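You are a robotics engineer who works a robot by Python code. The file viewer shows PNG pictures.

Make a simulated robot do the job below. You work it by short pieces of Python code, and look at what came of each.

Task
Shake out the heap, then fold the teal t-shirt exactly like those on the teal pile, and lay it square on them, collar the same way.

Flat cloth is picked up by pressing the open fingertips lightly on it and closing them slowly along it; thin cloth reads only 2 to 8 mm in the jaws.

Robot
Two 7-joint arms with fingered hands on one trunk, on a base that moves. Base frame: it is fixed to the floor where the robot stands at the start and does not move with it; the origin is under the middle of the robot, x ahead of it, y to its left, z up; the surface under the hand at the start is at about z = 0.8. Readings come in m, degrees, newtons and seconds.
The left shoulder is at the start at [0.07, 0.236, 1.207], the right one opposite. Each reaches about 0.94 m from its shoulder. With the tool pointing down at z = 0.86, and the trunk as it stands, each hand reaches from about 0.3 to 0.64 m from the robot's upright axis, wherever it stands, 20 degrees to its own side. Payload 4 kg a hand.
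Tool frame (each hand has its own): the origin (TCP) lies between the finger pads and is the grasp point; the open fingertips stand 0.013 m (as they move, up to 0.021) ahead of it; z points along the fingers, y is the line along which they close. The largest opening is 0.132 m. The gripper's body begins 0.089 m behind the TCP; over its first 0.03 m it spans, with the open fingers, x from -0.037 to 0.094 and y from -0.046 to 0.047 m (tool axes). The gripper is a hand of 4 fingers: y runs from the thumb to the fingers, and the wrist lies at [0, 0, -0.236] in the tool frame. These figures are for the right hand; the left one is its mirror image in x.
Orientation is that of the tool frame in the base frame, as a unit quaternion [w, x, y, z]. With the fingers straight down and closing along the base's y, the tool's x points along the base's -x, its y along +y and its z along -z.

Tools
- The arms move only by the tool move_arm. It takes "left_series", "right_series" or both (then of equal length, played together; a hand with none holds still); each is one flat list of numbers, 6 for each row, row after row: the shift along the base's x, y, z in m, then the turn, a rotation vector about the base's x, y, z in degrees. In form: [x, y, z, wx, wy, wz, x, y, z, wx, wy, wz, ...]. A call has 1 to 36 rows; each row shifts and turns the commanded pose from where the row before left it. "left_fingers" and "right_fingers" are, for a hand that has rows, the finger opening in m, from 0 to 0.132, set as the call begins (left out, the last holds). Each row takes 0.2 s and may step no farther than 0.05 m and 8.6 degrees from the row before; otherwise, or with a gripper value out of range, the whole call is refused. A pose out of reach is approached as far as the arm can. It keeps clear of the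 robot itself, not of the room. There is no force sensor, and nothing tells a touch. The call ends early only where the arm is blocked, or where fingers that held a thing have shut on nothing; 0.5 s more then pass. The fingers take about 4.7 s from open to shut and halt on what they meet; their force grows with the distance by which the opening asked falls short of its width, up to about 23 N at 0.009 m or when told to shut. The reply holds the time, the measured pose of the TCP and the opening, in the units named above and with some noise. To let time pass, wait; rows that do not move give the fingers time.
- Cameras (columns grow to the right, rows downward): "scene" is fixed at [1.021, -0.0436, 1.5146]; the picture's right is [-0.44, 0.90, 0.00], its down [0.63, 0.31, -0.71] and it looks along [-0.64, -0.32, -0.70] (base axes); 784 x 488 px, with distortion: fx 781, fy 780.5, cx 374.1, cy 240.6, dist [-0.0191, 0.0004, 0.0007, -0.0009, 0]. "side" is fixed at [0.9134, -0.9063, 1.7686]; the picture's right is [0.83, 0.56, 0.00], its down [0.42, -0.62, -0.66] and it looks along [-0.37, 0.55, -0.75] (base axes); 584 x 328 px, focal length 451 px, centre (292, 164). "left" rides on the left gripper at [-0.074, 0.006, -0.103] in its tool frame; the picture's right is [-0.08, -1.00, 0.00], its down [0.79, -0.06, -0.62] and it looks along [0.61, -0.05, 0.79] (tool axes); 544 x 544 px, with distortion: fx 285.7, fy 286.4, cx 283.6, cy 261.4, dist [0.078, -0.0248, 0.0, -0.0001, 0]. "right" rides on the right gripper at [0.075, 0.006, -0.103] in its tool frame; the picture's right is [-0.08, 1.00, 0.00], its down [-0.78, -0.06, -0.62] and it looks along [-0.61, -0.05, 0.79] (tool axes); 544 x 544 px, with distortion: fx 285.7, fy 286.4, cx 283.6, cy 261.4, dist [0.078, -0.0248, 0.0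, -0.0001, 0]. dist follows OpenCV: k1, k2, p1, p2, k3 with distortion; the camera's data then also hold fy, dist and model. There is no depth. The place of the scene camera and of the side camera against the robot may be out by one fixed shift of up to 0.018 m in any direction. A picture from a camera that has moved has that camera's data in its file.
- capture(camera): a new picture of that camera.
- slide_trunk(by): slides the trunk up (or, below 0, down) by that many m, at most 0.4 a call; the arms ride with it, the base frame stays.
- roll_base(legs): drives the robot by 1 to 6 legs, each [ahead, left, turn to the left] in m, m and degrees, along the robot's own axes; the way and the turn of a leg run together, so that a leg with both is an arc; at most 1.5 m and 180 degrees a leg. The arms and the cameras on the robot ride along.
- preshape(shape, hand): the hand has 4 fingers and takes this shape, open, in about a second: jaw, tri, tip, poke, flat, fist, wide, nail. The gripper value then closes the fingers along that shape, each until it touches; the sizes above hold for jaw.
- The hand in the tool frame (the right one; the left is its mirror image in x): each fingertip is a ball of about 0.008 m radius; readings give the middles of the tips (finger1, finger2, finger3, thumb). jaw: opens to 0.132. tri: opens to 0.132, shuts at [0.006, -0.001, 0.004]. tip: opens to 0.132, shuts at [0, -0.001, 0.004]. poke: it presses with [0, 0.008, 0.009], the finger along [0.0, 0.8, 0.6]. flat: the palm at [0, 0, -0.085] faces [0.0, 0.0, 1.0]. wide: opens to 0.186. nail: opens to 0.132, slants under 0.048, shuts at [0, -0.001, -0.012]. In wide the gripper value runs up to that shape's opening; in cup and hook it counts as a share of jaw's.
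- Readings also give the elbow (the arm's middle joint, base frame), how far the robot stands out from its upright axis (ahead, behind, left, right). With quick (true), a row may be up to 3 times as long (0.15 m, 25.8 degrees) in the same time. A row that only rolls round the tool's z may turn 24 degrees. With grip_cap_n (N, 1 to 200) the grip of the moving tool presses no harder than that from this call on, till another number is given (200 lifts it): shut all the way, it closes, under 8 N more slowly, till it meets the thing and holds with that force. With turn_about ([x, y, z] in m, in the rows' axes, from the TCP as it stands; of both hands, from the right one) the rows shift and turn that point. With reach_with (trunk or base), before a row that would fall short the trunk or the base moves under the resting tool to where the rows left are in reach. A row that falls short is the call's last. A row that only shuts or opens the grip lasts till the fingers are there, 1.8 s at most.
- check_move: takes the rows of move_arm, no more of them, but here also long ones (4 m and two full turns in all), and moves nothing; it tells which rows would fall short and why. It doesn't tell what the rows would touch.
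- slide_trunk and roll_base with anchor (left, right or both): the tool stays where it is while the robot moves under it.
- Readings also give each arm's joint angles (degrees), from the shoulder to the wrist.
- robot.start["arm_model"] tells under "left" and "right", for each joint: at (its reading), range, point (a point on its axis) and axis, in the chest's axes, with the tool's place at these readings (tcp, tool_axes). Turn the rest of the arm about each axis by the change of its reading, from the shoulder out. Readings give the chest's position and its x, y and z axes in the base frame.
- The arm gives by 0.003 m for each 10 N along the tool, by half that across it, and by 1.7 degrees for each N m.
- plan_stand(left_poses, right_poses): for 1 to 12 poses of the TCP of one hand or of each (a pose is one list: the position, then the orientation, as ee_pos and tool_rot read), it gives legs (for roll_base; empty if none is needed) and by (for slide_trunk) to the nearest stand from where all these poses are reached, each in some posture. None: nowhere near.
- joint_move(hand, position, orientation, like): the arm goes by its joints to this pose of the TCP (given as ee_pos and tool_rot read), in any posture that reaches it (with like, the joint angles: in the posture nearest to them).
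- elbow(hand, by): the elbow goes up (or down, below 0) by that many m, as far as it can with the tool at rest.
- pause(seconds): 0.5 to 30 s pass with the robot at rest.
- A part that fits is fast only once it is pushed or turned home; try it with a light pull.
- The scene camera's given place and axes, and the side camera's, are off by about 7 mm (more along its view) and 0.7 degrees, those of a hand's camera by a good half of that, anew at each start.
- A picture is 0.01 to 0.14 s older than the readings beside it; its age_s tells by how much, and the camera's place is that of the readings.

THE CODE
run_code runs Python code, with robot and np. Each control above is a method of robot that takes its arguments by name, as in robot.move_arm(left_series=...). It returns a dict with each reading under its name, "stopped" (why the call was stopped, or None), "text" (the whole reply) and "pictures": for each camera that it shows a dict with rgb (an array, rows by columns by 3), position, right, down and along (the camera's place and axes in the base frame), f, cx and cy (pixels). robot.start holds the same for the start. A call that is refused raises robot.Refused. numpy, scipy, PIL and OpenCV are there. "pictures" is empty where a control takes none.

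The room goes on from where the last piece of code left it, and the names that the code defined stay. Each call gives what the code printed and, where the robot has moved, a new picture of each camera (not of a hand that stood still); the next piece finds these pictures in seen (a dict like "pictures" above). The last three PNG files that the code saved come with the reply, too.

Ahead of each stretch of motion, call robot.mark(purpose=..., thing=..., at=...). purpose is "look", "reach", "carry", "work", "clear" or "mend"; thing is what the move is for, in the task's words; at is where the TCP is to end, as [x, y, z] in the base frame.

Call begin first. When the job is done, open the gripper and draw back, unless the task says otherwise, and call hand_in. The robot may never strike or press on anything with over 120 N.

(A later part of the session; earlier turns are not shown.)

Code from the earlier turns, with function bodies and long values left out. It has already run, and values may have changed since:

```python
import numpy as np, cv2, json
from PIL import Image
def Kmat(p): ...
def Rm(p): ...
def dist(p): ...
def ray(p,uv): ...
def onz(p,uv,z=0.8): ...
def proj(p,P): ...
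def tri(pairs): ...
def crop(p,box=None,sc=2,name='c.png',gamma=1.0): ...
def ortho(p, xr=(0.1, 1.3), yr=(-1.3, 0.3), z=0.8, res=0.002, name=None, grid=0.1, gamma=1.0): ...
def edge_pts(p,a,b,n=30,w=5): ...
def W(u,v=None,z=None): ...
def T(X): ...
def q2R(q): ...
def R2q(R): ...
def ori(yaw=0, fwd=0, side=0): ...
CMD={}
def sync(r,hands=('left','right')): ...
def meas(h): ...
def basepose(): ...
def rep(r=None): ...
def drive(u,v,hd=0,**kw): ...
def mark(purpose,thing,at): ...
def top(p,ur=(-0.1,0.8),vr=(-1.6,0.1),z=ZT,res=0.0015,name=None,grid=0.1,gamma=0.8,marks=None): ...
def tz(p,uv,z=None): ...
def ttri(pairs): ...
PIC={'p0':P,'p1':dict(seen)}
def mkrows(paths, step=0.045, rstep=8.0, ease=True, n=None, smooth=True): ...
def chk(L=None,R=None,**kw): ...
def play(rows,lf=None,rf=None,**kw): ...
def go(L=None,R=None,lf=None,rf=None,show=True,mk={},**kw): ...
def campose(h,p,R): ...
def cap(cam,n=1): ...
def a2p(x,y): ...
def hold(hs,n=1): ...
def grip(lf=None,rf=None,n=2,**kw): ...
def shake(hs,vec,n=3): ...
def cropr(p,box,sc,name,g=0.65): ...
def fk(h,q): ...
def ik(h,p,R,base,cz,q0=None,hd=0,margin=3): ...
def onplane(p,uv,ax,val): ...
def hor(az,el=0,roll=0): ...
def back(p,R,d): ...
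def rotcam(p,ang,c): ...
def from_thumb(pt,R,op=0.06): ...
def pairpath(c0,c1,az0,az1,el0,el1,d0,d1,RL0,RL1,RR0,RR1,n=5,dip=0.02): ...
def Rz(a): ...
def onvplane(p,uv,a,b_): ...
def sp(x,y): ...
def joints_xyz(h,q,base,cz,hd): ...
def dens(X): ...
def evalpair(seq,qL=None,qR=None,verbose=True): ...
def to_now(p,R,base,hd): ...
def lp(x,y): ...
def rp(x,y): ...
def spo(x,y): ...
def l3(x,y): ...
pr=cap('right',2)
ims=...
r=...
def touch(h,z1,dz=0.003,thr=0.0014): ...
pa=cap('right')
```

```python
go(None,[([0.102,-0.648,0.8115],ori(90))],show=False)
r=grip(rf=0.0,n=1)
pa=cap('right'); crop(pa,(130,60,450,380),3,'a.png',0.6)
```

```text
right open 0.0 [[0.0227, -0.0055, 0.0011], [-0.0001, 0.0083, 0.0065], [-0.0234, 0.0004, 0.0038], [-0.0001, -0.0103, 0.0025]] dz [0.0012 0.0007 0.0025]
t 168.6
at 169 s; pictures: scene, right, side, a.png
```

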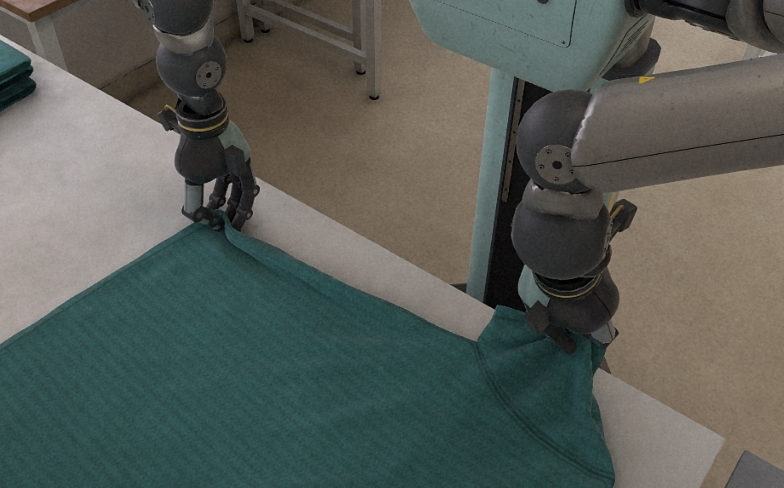

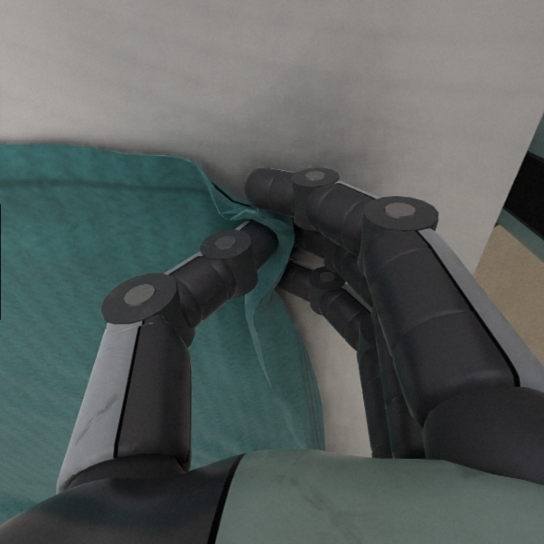

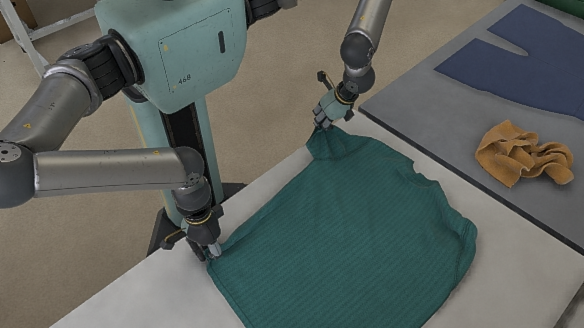

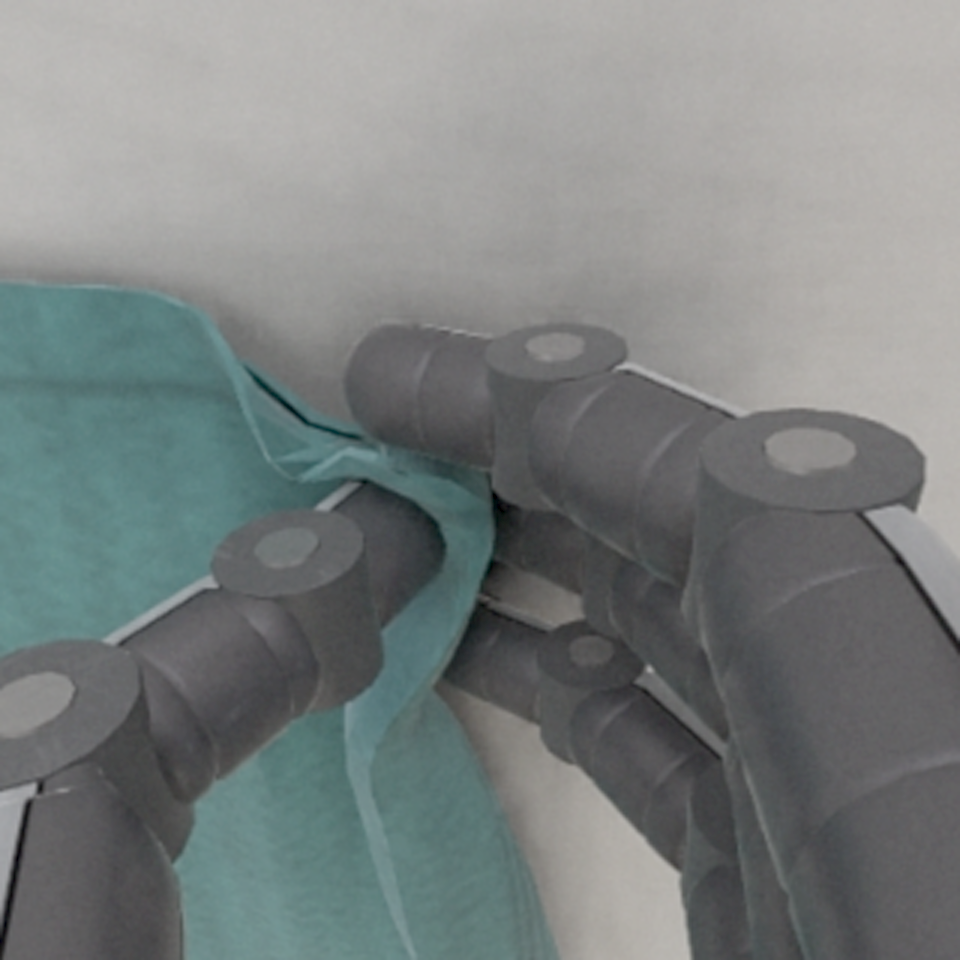

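```python
Lw=[([0.05,-0.195,0.895],ori(172,-24)),([0.09,-0.20,0.93],ori(176,-18)),([0.145,-0.205,0.955],ori(180,-12))]
Rw=[([0.104,-0.658,0.828],ori(90)),([0.118,-0.672,0.842],ori(90,-5)),([0.138,-0.676,0.85],ori(90,-12))]
r=chk(Lw,Rw,step=0.02)
if 'every row is in reach' in r['text']:
    mark('work','the teal t-shirt',[0.37,-0.205,0.83]); r=go(Lw,Rw,mk=dict(step=0.02)); print(r['right_fingertips'])
```

```text
9 rows: every row is in reach
left fingertips at the last pose, as now bent (base frame): [[0.555, -0.122, 0.961], [0.57, -0.149, 0.946], [0.599, -0.13, 0.951], [0.575, -0.137, 0.955]]
right fingertips at the last pose, as now bent (base frame): [[0.471, -0.621, 0.849], [0.462, -0.595, 0.845], [0.475, -0.574, 0.847], [0.48, -0.599, 0.846]]
t 170.8 stopped None base (array([-0.2912, -0.4211]), np.float64(-0.25)) chest z 1.1691
left [ 0.1452 -0.2049  0.9555] z [-0.21  0.   -0.98] y [-0. -1. -0.] open 0.0 q [129.5, 38.5, -124.9, 115.8, -73.7, 34.5, 70.2] elb [0.02 0.01 1.34]
right [ 0.1389 -0.6762  0.8509] z [-0.21 -0.   -0.98] y [-0.98  0.    0.21] open 0.0 q [113.9, 44.8, -124.0, 114.8, -73.2, 19.0, -24.9] elb [ 0.03 -0.88  1.26]
[[0.0231, -0.0083, -0.0004], [-0.0002, 0.0108, 0.0068], [-0.0226, 0.0005, 0.0035], [0.0, -0.0079, 0.0013]]
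at 171 s; pictures: scene, right, left, side
```

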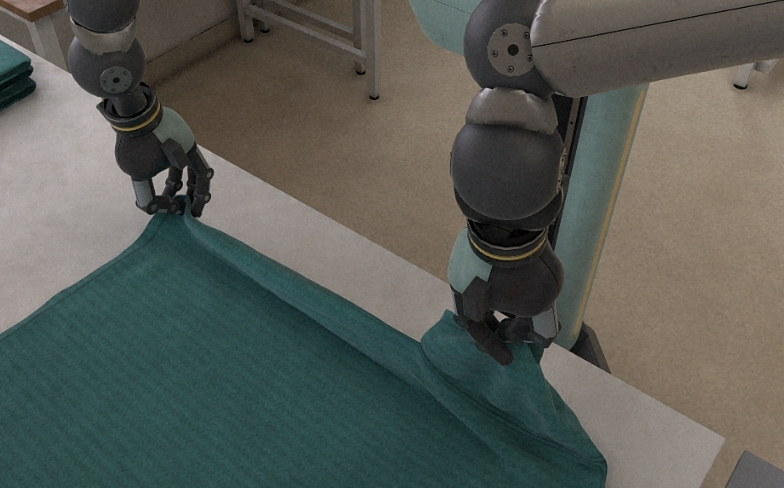

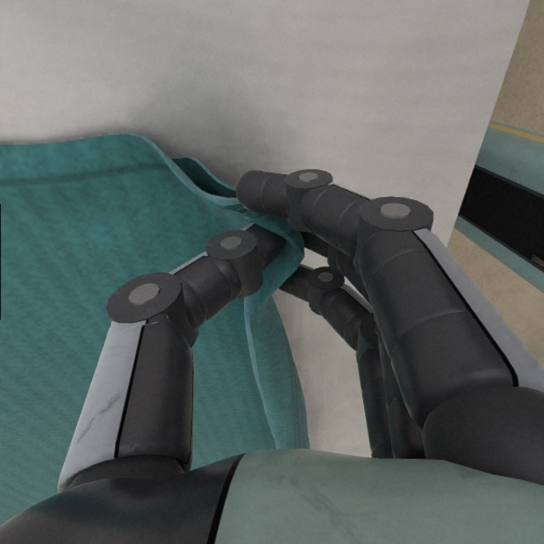

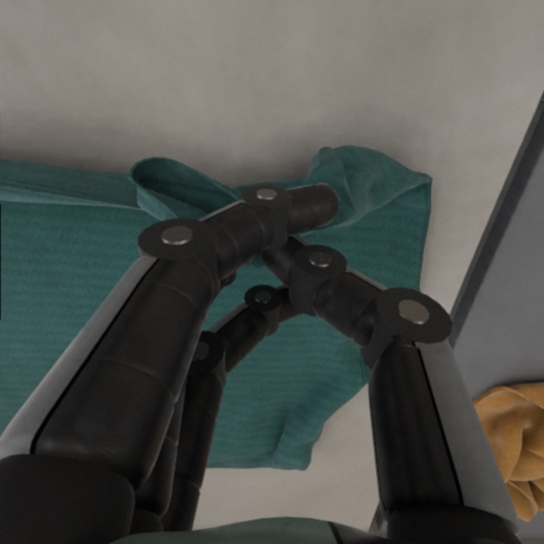

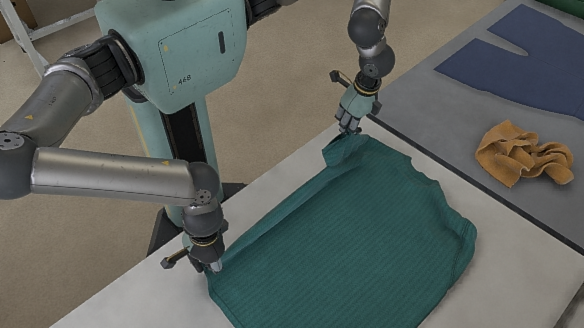

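```python
r=drive(-0.2,-0.421,-0.25)
top(cap('side',3),(-0.0,0.66),(-0.85,-0.0),0.806,0.0008,'b.png',0.1,0.65)
```

```text
t 173.0 stopped None base (array([-0.197 , -0.4219]), np.float64(-0.25)) chest z 1.1689
left [ 0.2358 -0.2034  0.9555] z [-0.21  0.   -0.98] y [-0. -1. -0.] open 0.0 q [129.5, 38.6, -125.0, 115.9, -73.7, 34.4, 70.2] elb [0.11 0.01 1.34]
right [ 0.2295 -0.6757  0.851 ] z [-0.21 -0.   -0.98] y [-0.98  0.    0.21] open 0.0 q [113.9, 44.8, -124.0, 114.9, -73.2, 18.9, -24.8] elb [ 0.12 -0.88  1.26]
at 174 s; pictures: scene, right, left, side, b.png
```

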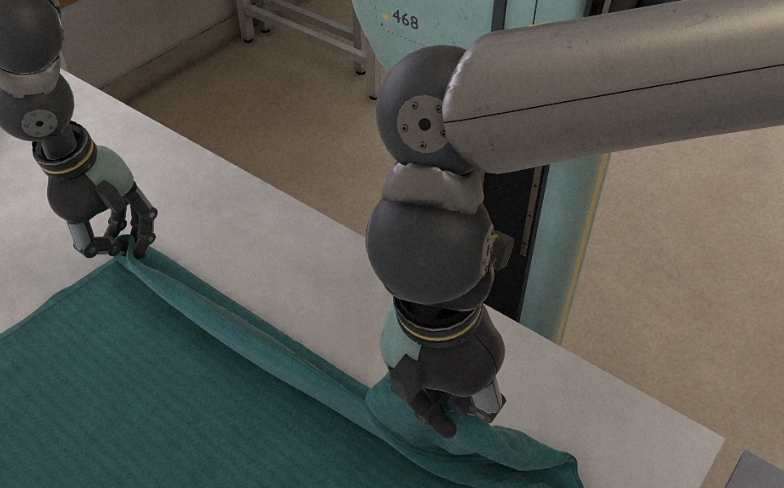

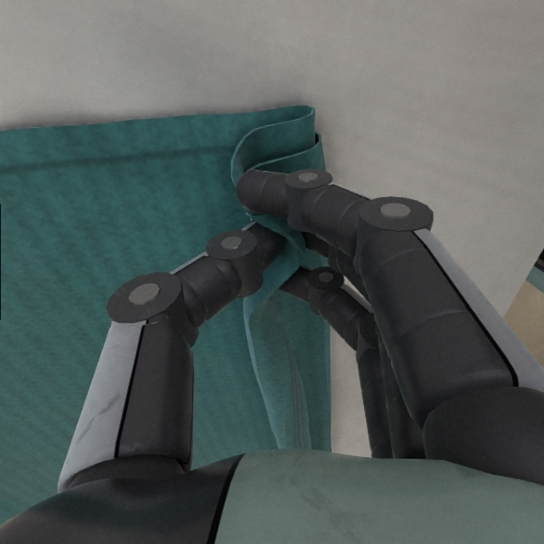

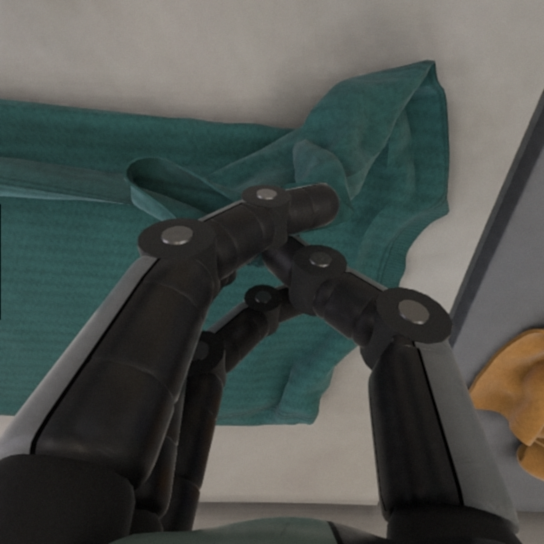

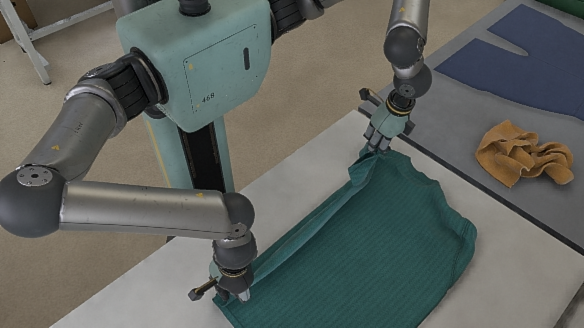

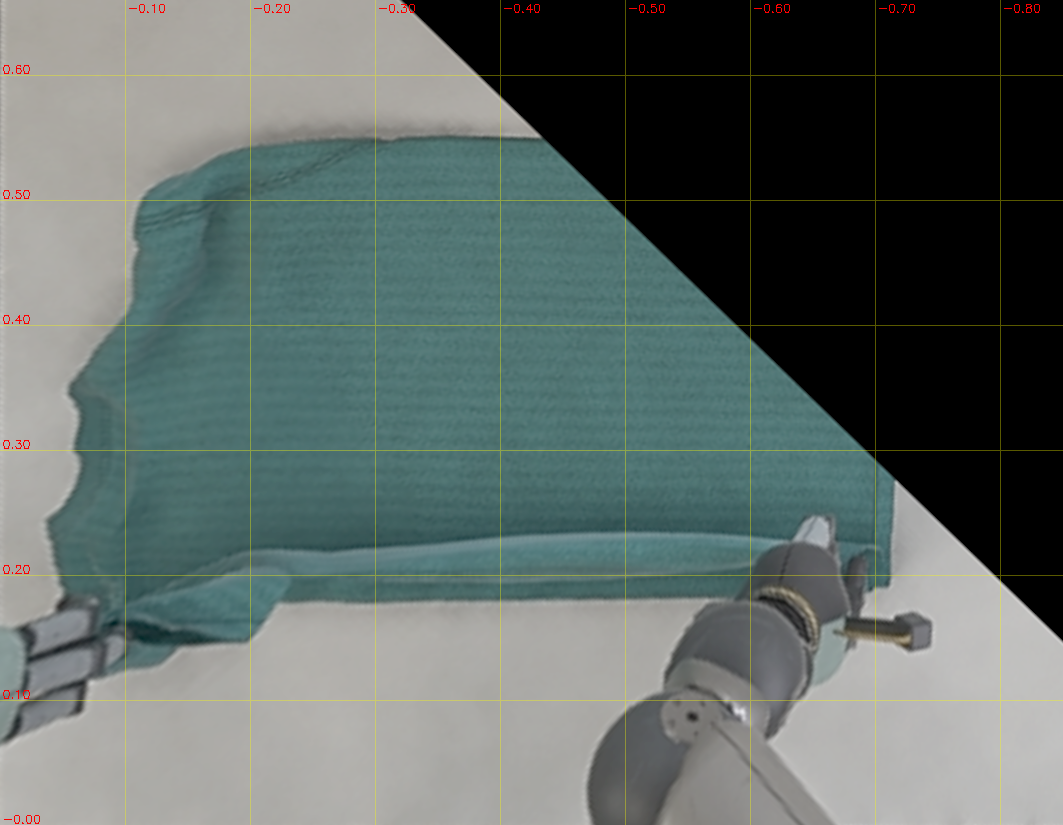

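```python
print(tz(seen['left'],[(435,62),(300,128),(0,100),(448,213)],0.808), tz(seen['right'],[(314,106),(328,330),(331,450)],0.808))
Lw=[([0.29,-0.212,0.93],ori(180,-10)),([0.335,-0.222,0.885],ori(180,-10))]
Rw=[([0.232,-0.68,0.843],ori(90,-18)),([0.234,-0.683,0.835],ori(90,-24))]
r=chk(Lw,Rw,step=0.02)
if 'every row is in reach' in r['text']:
    r=go(Lw,Rw,mk=dict(step=0.02))
    top(cap('side',3),(-0.0,0.66),(-0.85,-0.0),0.806,0.0008,'b.png',0.1,0.65)
```

```text
[[ 0.1419 -0.095   0.808 ]
 [ 0.1913 -0.1911  0.808 ]
 [ 0.1925 -0.4204  0.808 ]
 [ 0.2539 -0.0458  0.808 ]] [[ 0.2028 -0.7232  0.808 ]
 [ 0.1929 -0.5586  0.808 ]
 [ 0.186  -0.3145  0.808 ]]
7 rows: every row is in reach
left fingertips at the last pose, as now bent (base frame): [[0.738, -0.178, 0.89], [0.753, -0.206, 0.876], [0.782, -0.186, 0.882], [0.757, -0.193, 0.885]]
right fingertips at the last pose, as now bent (base frame): [[0.567, -0.647, 0.832], [0.552, -0.621, 0.833], [0.568, -0.6, 0.832], [0.57, -0.624, 0.83]]
t 175.4 stopped None base (array([-0.1971, -0.4219]), np.float64(-0.25)) chest z 1.1682
left [ 0.3355 -0.2217  0.8842] z [-0.17  0.   -0.98] y [-0. -1. -0.] open 0.0 q [117.4, 26.7, -129.1, 93.8, -67.6, 31.3, 61.8] elb [ 0.17 -0.05  1.3 ]
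right [ 0.234  -0.6826  0.8355] z [-0.4  -0.   -0.91] y [-0.91  0.    0.4 ] open 0.0 q [109.3, 37.8, -126.6, 100.7, -76.9, 30.6, -34.6] elb [ 0.15 -0.85  1.25]
at 176 s; pictures: scene, right, left, side, b.png
```

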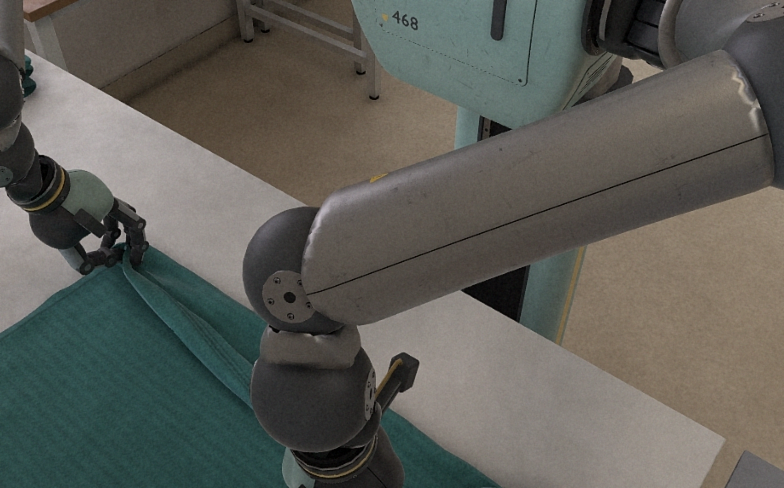

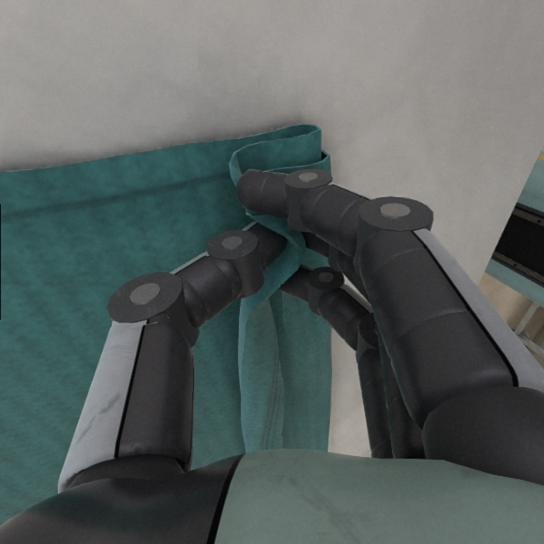

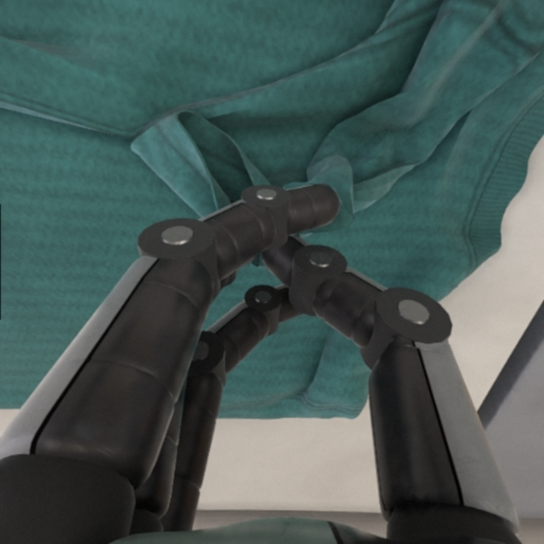

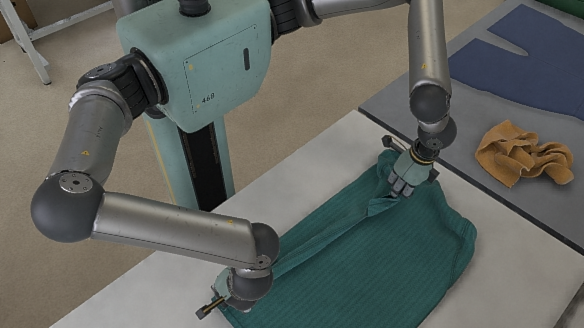

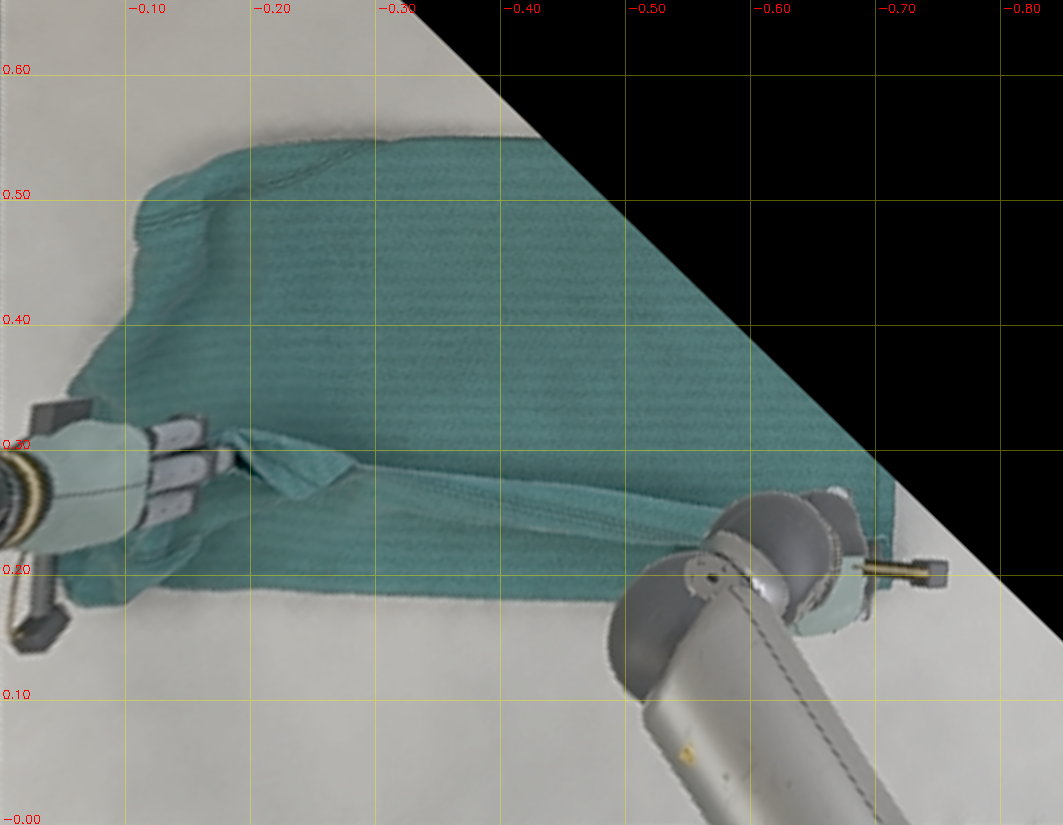

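```python
Lw=[([0.345,-0.223,0.855],ori(180,-14)),([0.349,-0.224,0.83],ori(180,-18))]
Rw=[([0.235,-0.684,0.83],ori(90,-28)),([0.236,-0.685,0.826],ori(90,-30))]
r=chk(Lw,Rw,step=0.02)
if 'every row is in reach' in r['text']:
    r=go(Lw,Rw,mk=dict(step=0.02),show=False)
    mark('clear','the teal t-shirt',[0.37,-0.224,0.9])
    # the thumb side of the leaning right hand sinks as it opens, so it rises a little meanwhile
    r=go([([0.352,-0.224,0.836],ori(180,-18))],[([0.238,-0.685,0.836],ori(90,-28))],lf=0.03,rf=0.025,mk=dict(n=7))
```

```text
4 rows: every row is in reach
left fingertips at the last pose, as now bent (base frame): [[0.752, -0.183, 0.838], [0.765, -0.21, 0.821], [0.795, -0.191, 0.823], [0.771, -0.198, 0.83]]
right fingertips at the last pose, as now bent (base frame): [[0.568, -0.649, 0.822], [0.553, -0.623, 0.825], [0.569, -0.603, 0.823], [0.571, -0.627, 0.821]]
t 178.5 stopped None base (array([-0.1971, -0.422 ]), np.float64(-0.25)) chest z 1.1692
left [ 0.3528 -0.2253  0.8358] z [-0.31 -0.   -0.95] y [-0. -1.  0.] open 0.03 q [108.8, 18.1, -133.5, 76.8, -68.4, 40.5, 53.2] elb [ 0.2  -0.1   1.26]
right [ 0.2383 -0.6846  0.8356] z [-0.47  0.   -0.88] y [-0.88 -0.    0.47] open 0.0244 q [110.3, 33.2, -132.0, 95.3, -75.4, 37.5, -38.1] elb [ 0.16 -0.83  1.25]
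at 179 s; pictures: scene, right, left, side
```

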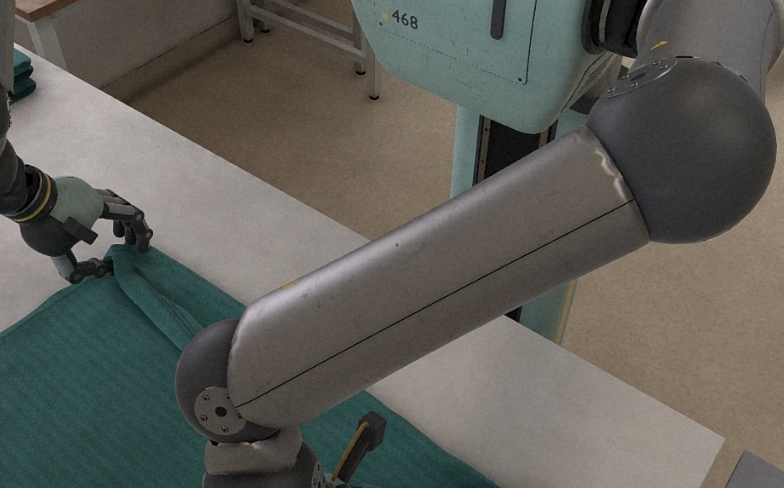

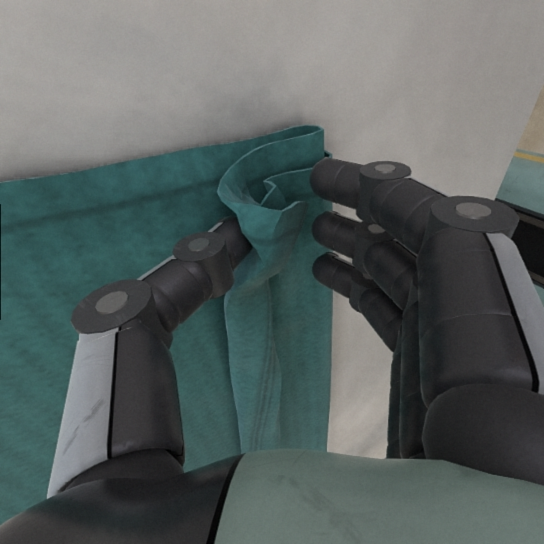

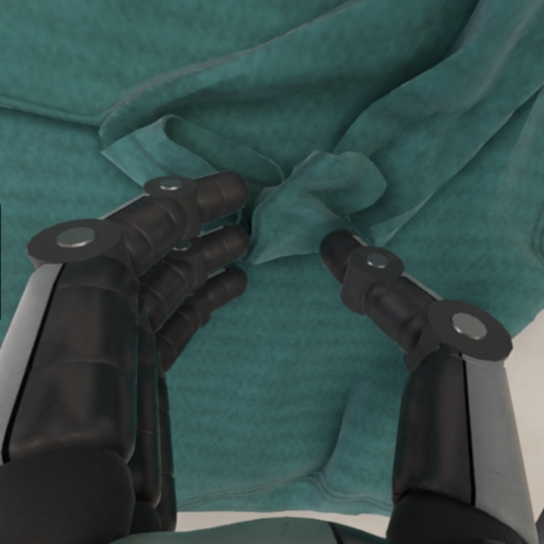

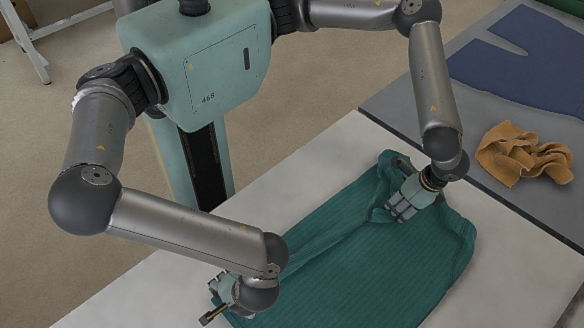

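```python
Lw=[([0.362,-0.222,0.855],ori(180,-12)),([0.38,-0.21,0.89],ori(178,-4)),([0.41,-0.19,0.92],ori(172,6)),([0.44,-0.17,0.93],ori(165,12))]
Rw=[([0.262,-0.685,0.829],ori(90,-14)),([0.305,-0.685,0.827],ori(90,-8)),([0.35,-0.685,0.87],ori(90,0)),([0.43,-0.68,0.93],ori(90,8))]
r=chk(Lw,Rw,step=0.025)
if 'every row is in reach' in r['text']:
    r=go(Lw,Rw,mk=dict(step=0.025))
    top(cap('side',3),(-0.0,0.66),(-0.85,-0.0),0.806,0.0008,'b.png',0.1,0.65)
```

```text
12 rows: every row is in reach
left fingertips at the last pose, as now bent (base frame): [[0.841, -0.174, 0.919], [0.861, -0.185, 0.923], [0.881, -0.195, 0.928], [0.883, -0.142, 0.927]]
right fingertips at the last pose, as now bent (base frame): [[0.733, -0.679, 0.922], [0.737, -0.656, 0.922], [0.743, -0.634, 0.922], [0.779, -0.665, 0.929]]
t 181.5 stopped None base (array([-0.1971, -0.4219]), np.float64(-0.25)) chest z 1.169
left [ 0.4398 -0.17    0.9293] z [ 0.21  0.   -0.98] y [-0.25 -0.97 -0.05] open 0.03 q [120.0, 35.1, -126.0, 91.8, -64.0, 13.6, 40.5] elb [ 0.14 -0.01  1.3 ]
right [ 0.43   -0.679   0.9297] z [ 0.14  0.   -0.99] y [-0.99 -0.   -0.14] open 0.0244 q [117.4, 35.0, -122.2, 88.0, -69.6, 16.4, -38.8] elb [ 0.15 -0.83  1.29]
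at 181 s; pictures: scene, right, left, side, b.png
```

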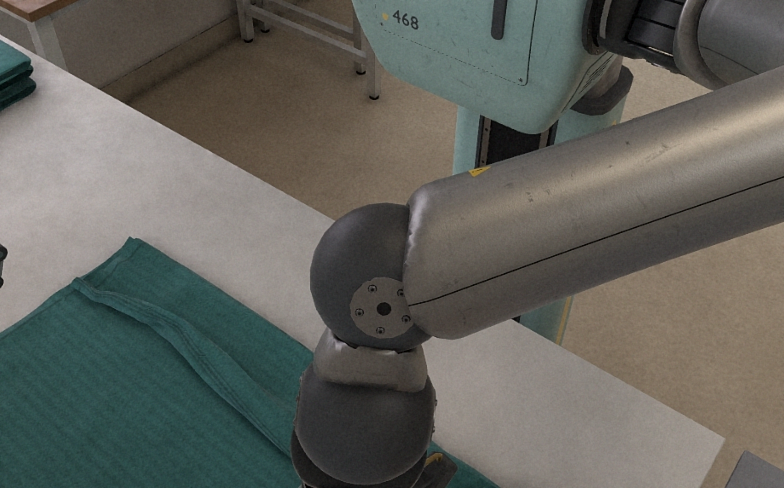

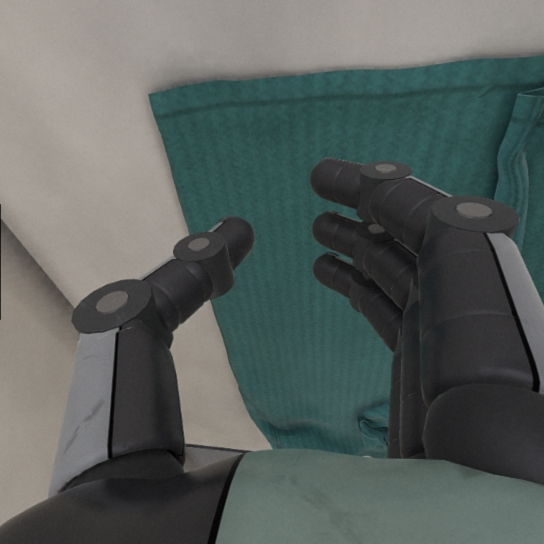

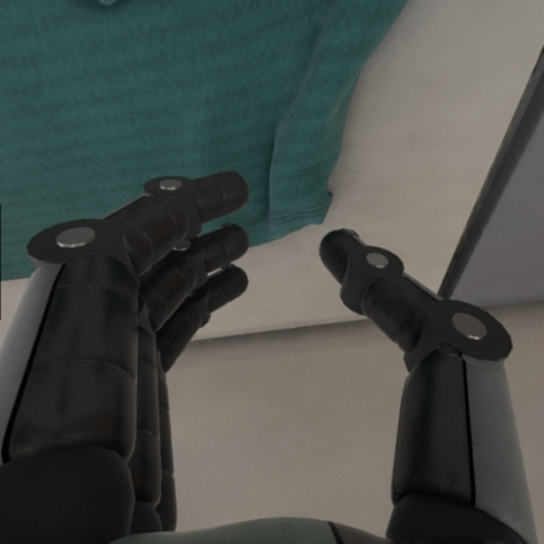

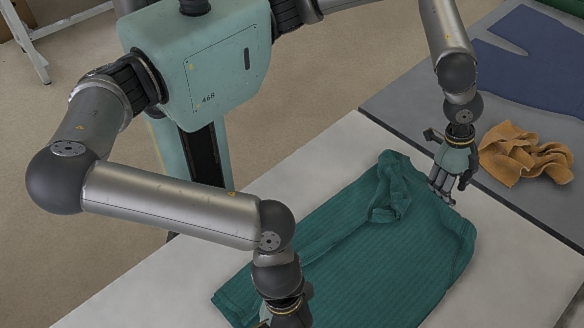

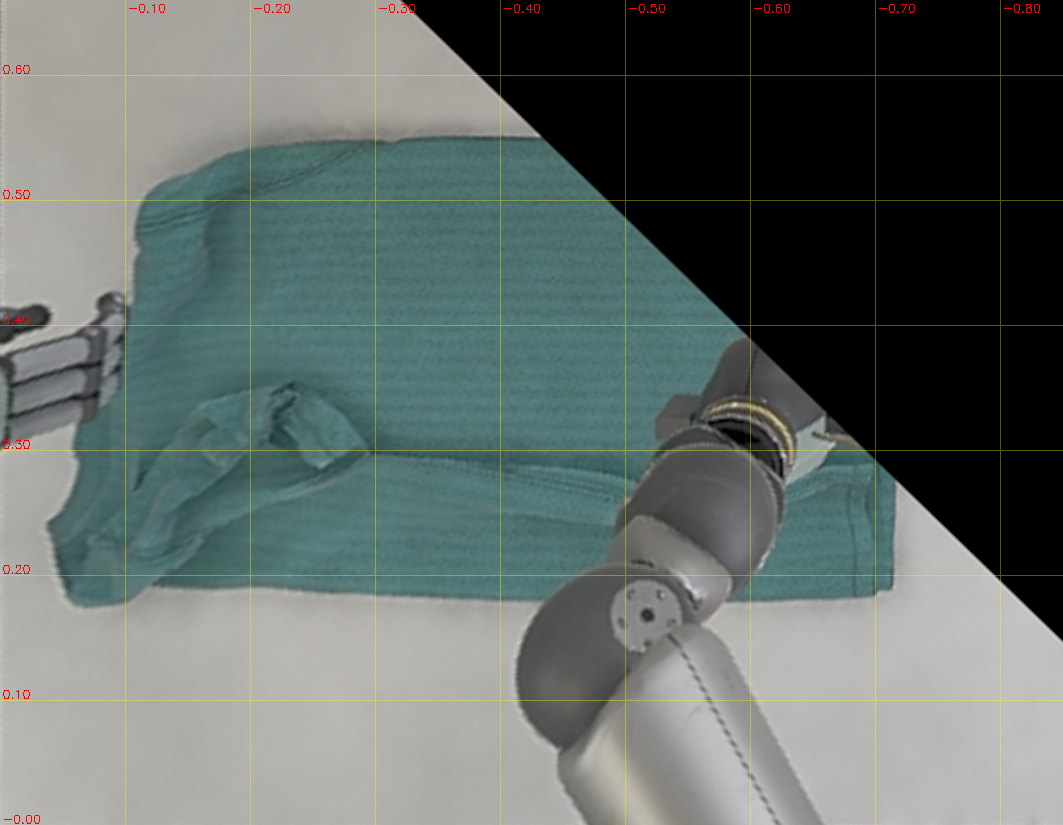

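```python
PIC['f5']=F5=dict(seen)
print('far hem',tz(F5['right'],[(149,94),(200,262),(240,385),(330,70),(540,57)],0.805))
print('A',ttri([(F5['left'],(328,222)),(F5['side'],(476,228))]),tz(F5['left'],[(328,222),(333,195),(270,215),(408,0)],0.82))
for ub in (-0.13,-0.09):
  for cz in (1.17,1.25):
    for fw in (0,8):
        a=ik('left',[0.545,-0.27,0.812],ori(90,fw),(ub,-0.45),cz); c=ik('right',[0.54,-0.69,0.812],ori(90,fw),(ub,-0.45),cz)
        print(ub,cz,fw,a[0].round(),round(a[1],4),c[0].round(),round(c[1],4))
pd=cap('side',5); crop(pd,(340,135,490,290),7,'a.png',0.55)
crop(cap('left',3),(180,0,440,280),3.5,'b.png',0.55)
```

```text
far hem [[ 0.5417 -0.7252  0.805 ]
 [ 0.5463 -0.5712  0.805 ]
 [ 0.5451 -0.3224  0.805 ]
 [ 0.413  -0.7321  0.805 ]
 [ 0.2952 -0.7284  0.805 ]]
A (array([ 0.5101, -0.1429,  0.841 ]), array([0.0003, 0.0003])) [[ 0.5302 -0.141   0.82  ]
 [ 0.501  -0.1351  0.82  ]
 [ 0.5108 -0.1909  0.82  ]
 [ 0.3901 -0.0933  0.82  ]]
-0.13 1.17 0 [ 106.    8. -144.   62.  -48.   37.  -30.] 0.0 [ 101.   19. -129.   59.  -63.   27.  -47.] 0.0
-0.13 1.17 8 [ 110.   12. -144.   74.  -42.   24.  -23.] 0.0 [ 102.   26. -125.   73.  -59.   13.  -41.] 0.0
-0.13 1.25 0 [  96.    6. -144.   54.  -45.   33.  -31.] 0.0 [  92.   16. -131.   53.  -57.   25.  -47.] 0.0
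-0.13 1.25 8 [ 100.   11. -144.   68.  -39.   20.  -25.] 0.0 [  94.   24. -127.   67.  -52.   11.  -42.] 0.0
-0.09 1.17 0 [ 111.   12. -144.   76.  -45.   31.  -24.] 0.0 [ 103.   26. -126.   74.  -64.   20.  -42.] 0.0
-0.09 1.17 8 [ 112.   18. -140.   85.  -45.   17.  -22.] 0.0 [ 104.   32. -124.   85.  -59.    8.  -37.] 0.0
-0.09 1.25 0 [ 101.   11. -144.   69.  -43.   26.  -25.] 0.0 [  94.   24. -127.   68.  -58.   17.  -42.] 0.0
-0.09 1.25 8 [ 103.   15. -144.   80.  -39.   13.  -21.] 0.0 [  95.   30. -126.   79.  -53.    5.  -38.] 0.0
at 181 s; pictures: a.png, b.png
```

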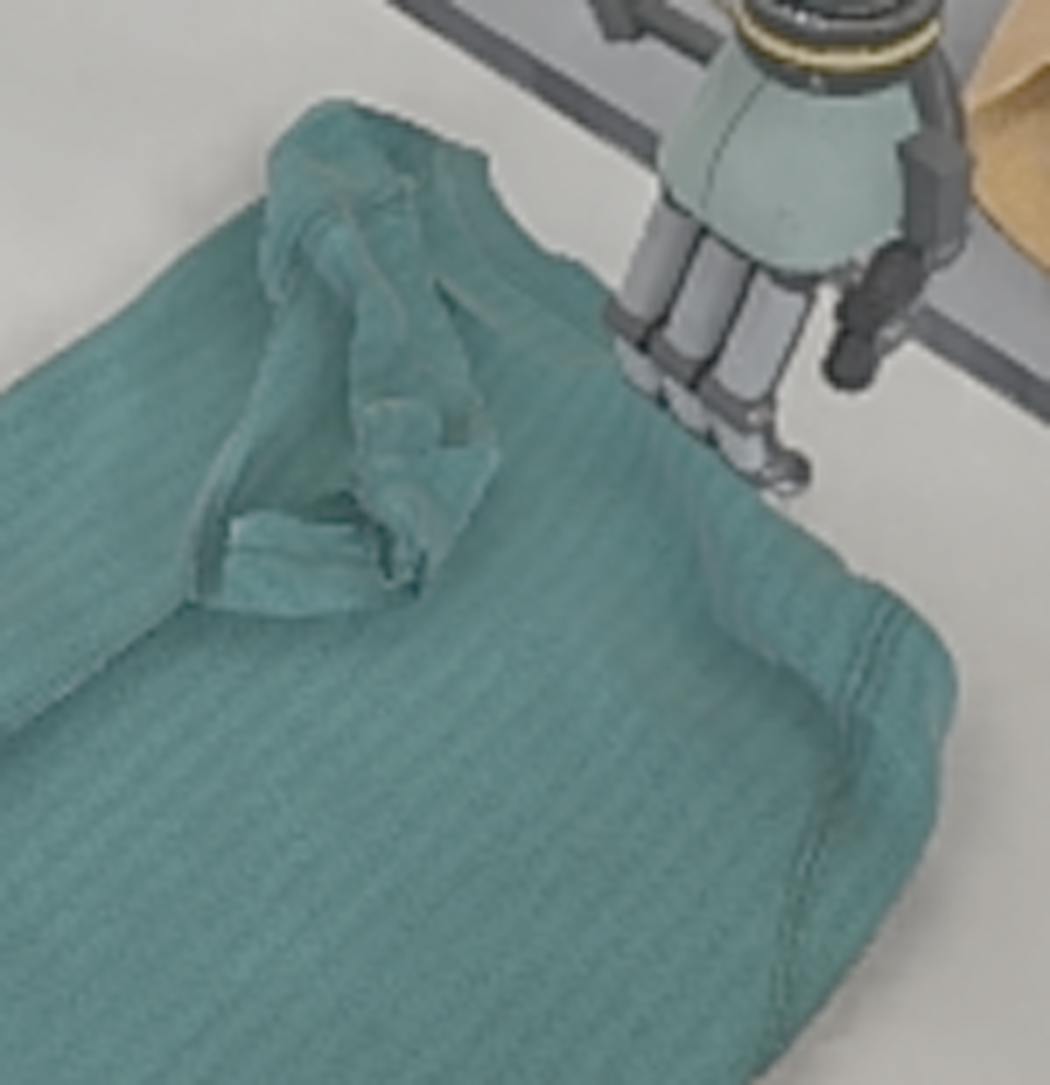

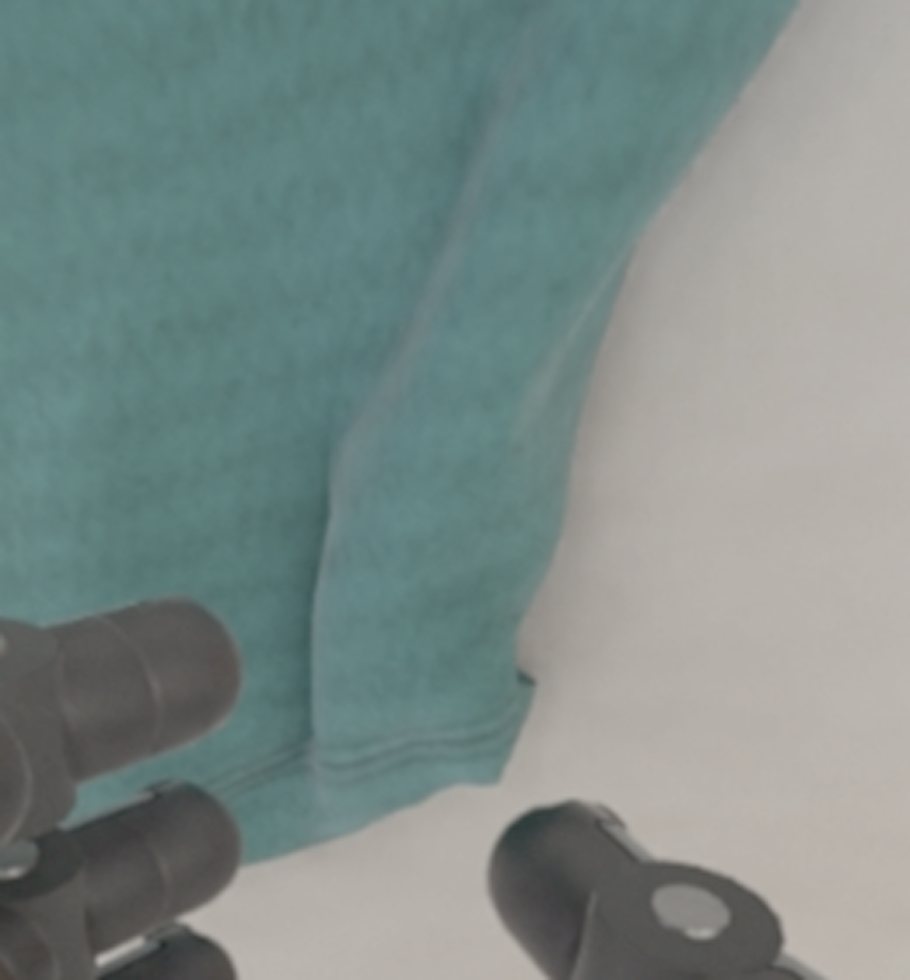

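```python
mark('reach','the teal t-shirt',[0.495,-0.15,0.826])
r=drive(-0.125,-0.43,-0.25); print(r['text'][:60])
if not r['stopped']:
    Lw=[([0.497,-0.158,0.885],ori(178,6)),([0.495,-0.149,0.85],ori(180,3))]
    Rw=[([0.517,-0.692,0.875],ori(90,3)),([0.521,-0.692,0.828],ori(90,0))]
    r=chk(Lw,Rw,step=0.025)
    if 'every row is in reach' in r['text']:
        r=go(Lw,Rw,lf=0.035,rf=0.04,mk=dict(step=0.025))
```

```text
t 183.2 stopped None base (array([-0.1224, -0.4276]), np.float64(-0.34999999999999964)) chest z 1.1691
left [ 0.5125 -0.1783  0.9294] z [ 0.21  0.   -0.98] y [-0.25 -0.97 -0.05] open 0.03 q [120.0, 35.1, -126.0, 91.7, -64.0, 13.6, 40.5] elb [ 0.22 -0.02  1.3 ]
right [ 0.5027 -0.6871  0.9301] z [ 0.14  0.   -0.99] y [-0.99 -0.   -0.14] open 0.0244 q [117.5, 35.1, -122.2, 88.0, -69.7, 16.4, -38.8] elb [ 0.22 -0.84  1.29]
clock: 183.2
left_ee_pos: [0.94, -0.1867, 0.9294]
left_tool_
5 rows: every row is in reach
left fingertips at the last pose, as now bent (base frame): [[0.902, -0.172, 0.844], [0.924, -0.177, 0.845], [0.947, -0.182, 0.846], [0.934, -0.13, 0.846]]
right fingertips at the last pose, as now bent (base frame): [[0.819, -0.71, 0.823], [0.822, -0.687, 0.823], [0.827, -0.665, 0.823], [0.865, -0.696, 0.824]]
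t 184.6 stopped None base (array([-0.1225, -0.4277]), np.float64(-0.34999999999999964)) chest z 1.1692
left [ 0.4952 -0.1484  0.8502] z [ 0.05 -0.   -1.  ] y [-0. -1.  0.] open 0.034 q [110.2, 34.9, -126.4, 83.7, -64.9, 16.8, 48.0] elb [ 0.24 -0.01  1.25]
right [ 0.5211 -0.6916  0.8285] z [ 0.  0. -1.] y [-1. -0. -0.] open 0.0392 q [104.5, 26.6, -125.7, 70.0, -66.3, 21.7, -46.3] elb [ 0.26 -0.8   1.23]
at 185 s; pictures: scene, right, left, side
```

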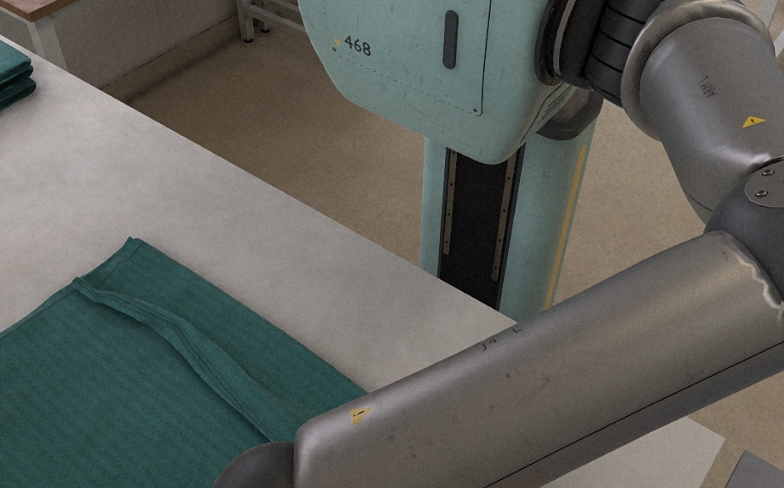

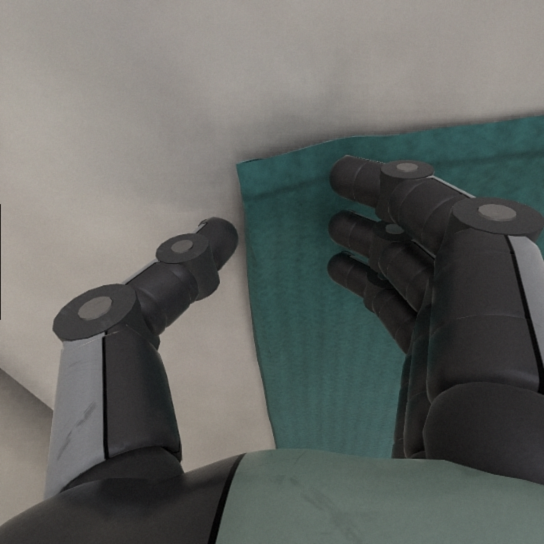

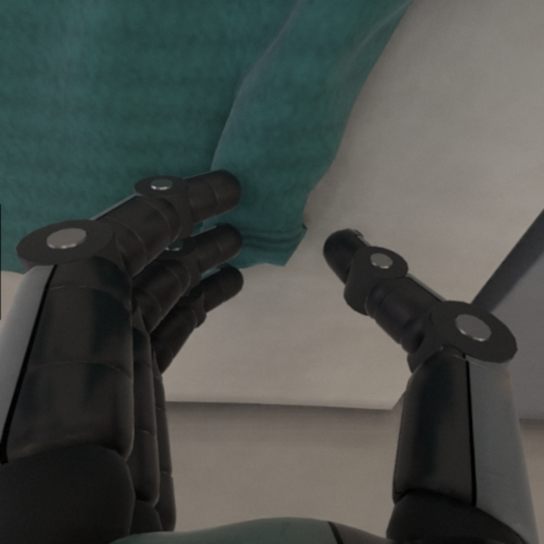

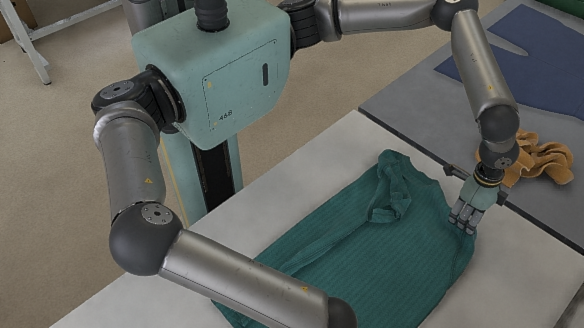

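```python
r=go([([0.495,-0.148,0.821],ori(180,2))],[([0.518,-0.692,0.813],ori(90))],mk=dict(step=0.012),show=False)
print(meas('left')[0]-CMD['left'][0],meas('right')[0]-CMD['right'][0])
if (meas('right')[0]-CMD['right'][0])[2]<0.0012: touch('right',0.805,dz=0.002,thr=0.0012)
r=grip(lf=0.0,rf=0.0,n=1)
```

```text
[0.     0.0002 0.0001] [0.0002 0.0001 0.0003]
right 0.811 [0.     0.     0.0015] [0.0062 0.0042 0.0051 0.0029] [ 0.027   0.0264  0.028  -0.0298]
left open 0.0 [[-0.0228, -0.0057, 0.0007], [0.0006, 0.0138, 0.0088], [0.0227, -0.0064, 0.0011], [-0.0001, -0.0036, 0.0014]] dz [-0.0002  0.0003  0.0002]
right open 0.0 [[0.0232, -0.006, 0.0003], [-0.0006, 0.0121, 0.0054], [-0.023, 0.001, 0.0038], [-0.0005, -0.0078, 0.0045]] dz [0.0005 0.0013 0.0018]
t 189.1
at 189 s; pictures: scene, right, left, side
```

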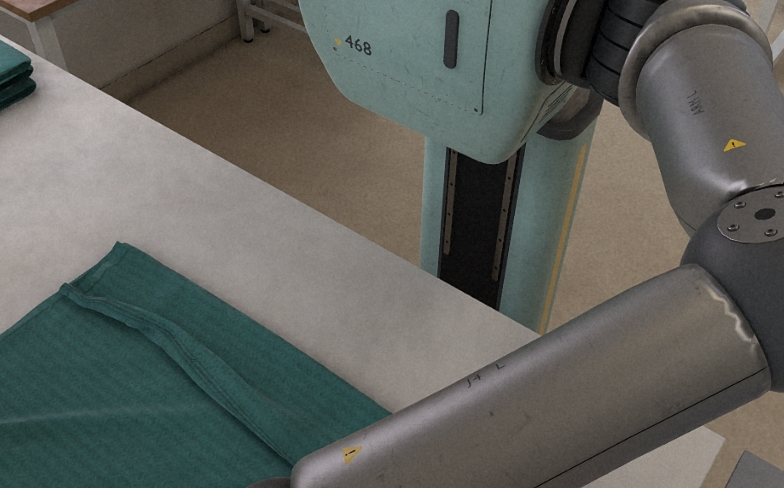

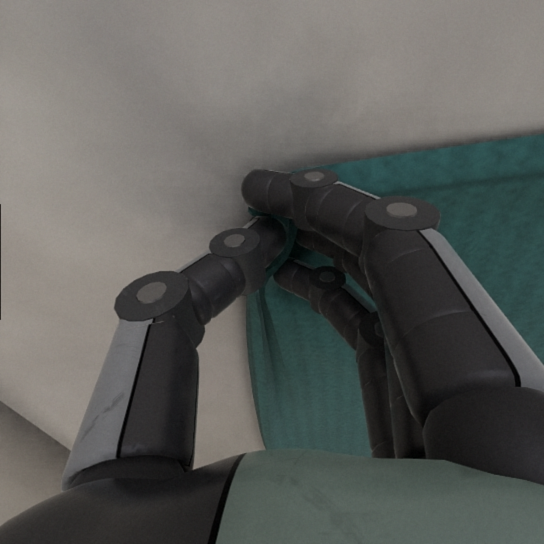

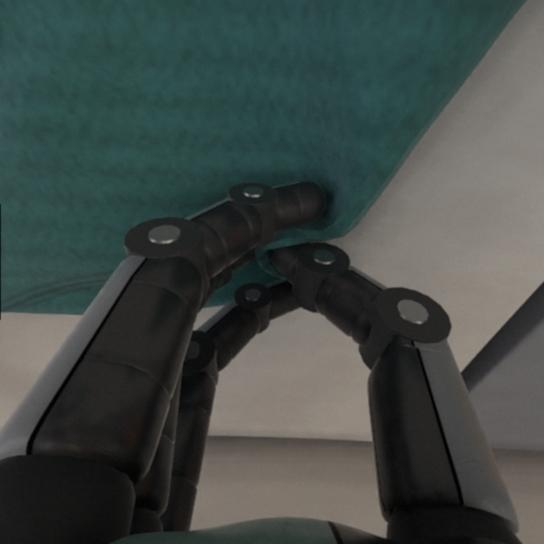

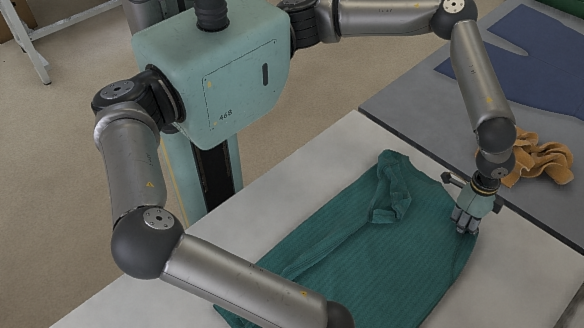

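```python
Lw=[([0.503,-0.138,0.84],ori(180,3,-5)),([0.517,-0.118,0.852],ori(180,6,-14))]
r=chk(Lw,None,step=0.012)
if 'every row is in reach' in r['text']:
    mark('work','the teal t-shirt',Lw[-1][0]); r=go(Lw,mk=dict(step=0.012))
    pd=cap('side',3); top(pd,(-0.0,0.66),(-0.85,-0.0),0.806,0.0008,'b.png',0.1,0.65); crop(pd,(340,135,490,290),6,'a.png',0.55)
```

```text
5 rows: every row is in reach
left fingertips at the last pose, as now bent (base frame): [[0.936, -0.119, 0.847], [0.955, -0.144, 0.848], [0.981, -0.126, 0.852], [0.958, -0.126, 0.849]]
t 190.7 stopped None base (array([-0.1225, -0.4277]), np.float64(-0.34999999999999964)) chest z 1.169
left [ 0.5176 -0.1173  0.8523] z [ 0.1  -0.24 -0.97] y [ 0.   -0.97  0.24] open 0.0 q [107.3, 44.2, -123.5, 78.0, -57.6, 24.2, 38.8] elb [0.21 0.03 1.23]
right [ 0.5183 -0.6908  0.813 ] z [ 0.  0. -1.] y [-1. -0. -0.] open 0.0 q [102.9, 26.8, -125.6, 70.1, -65.1, 20.5, -46.0] elb [ 0.26 -0.8   1.22]
at 191 s; pictures: scene, left, side, b.png, a.png
```

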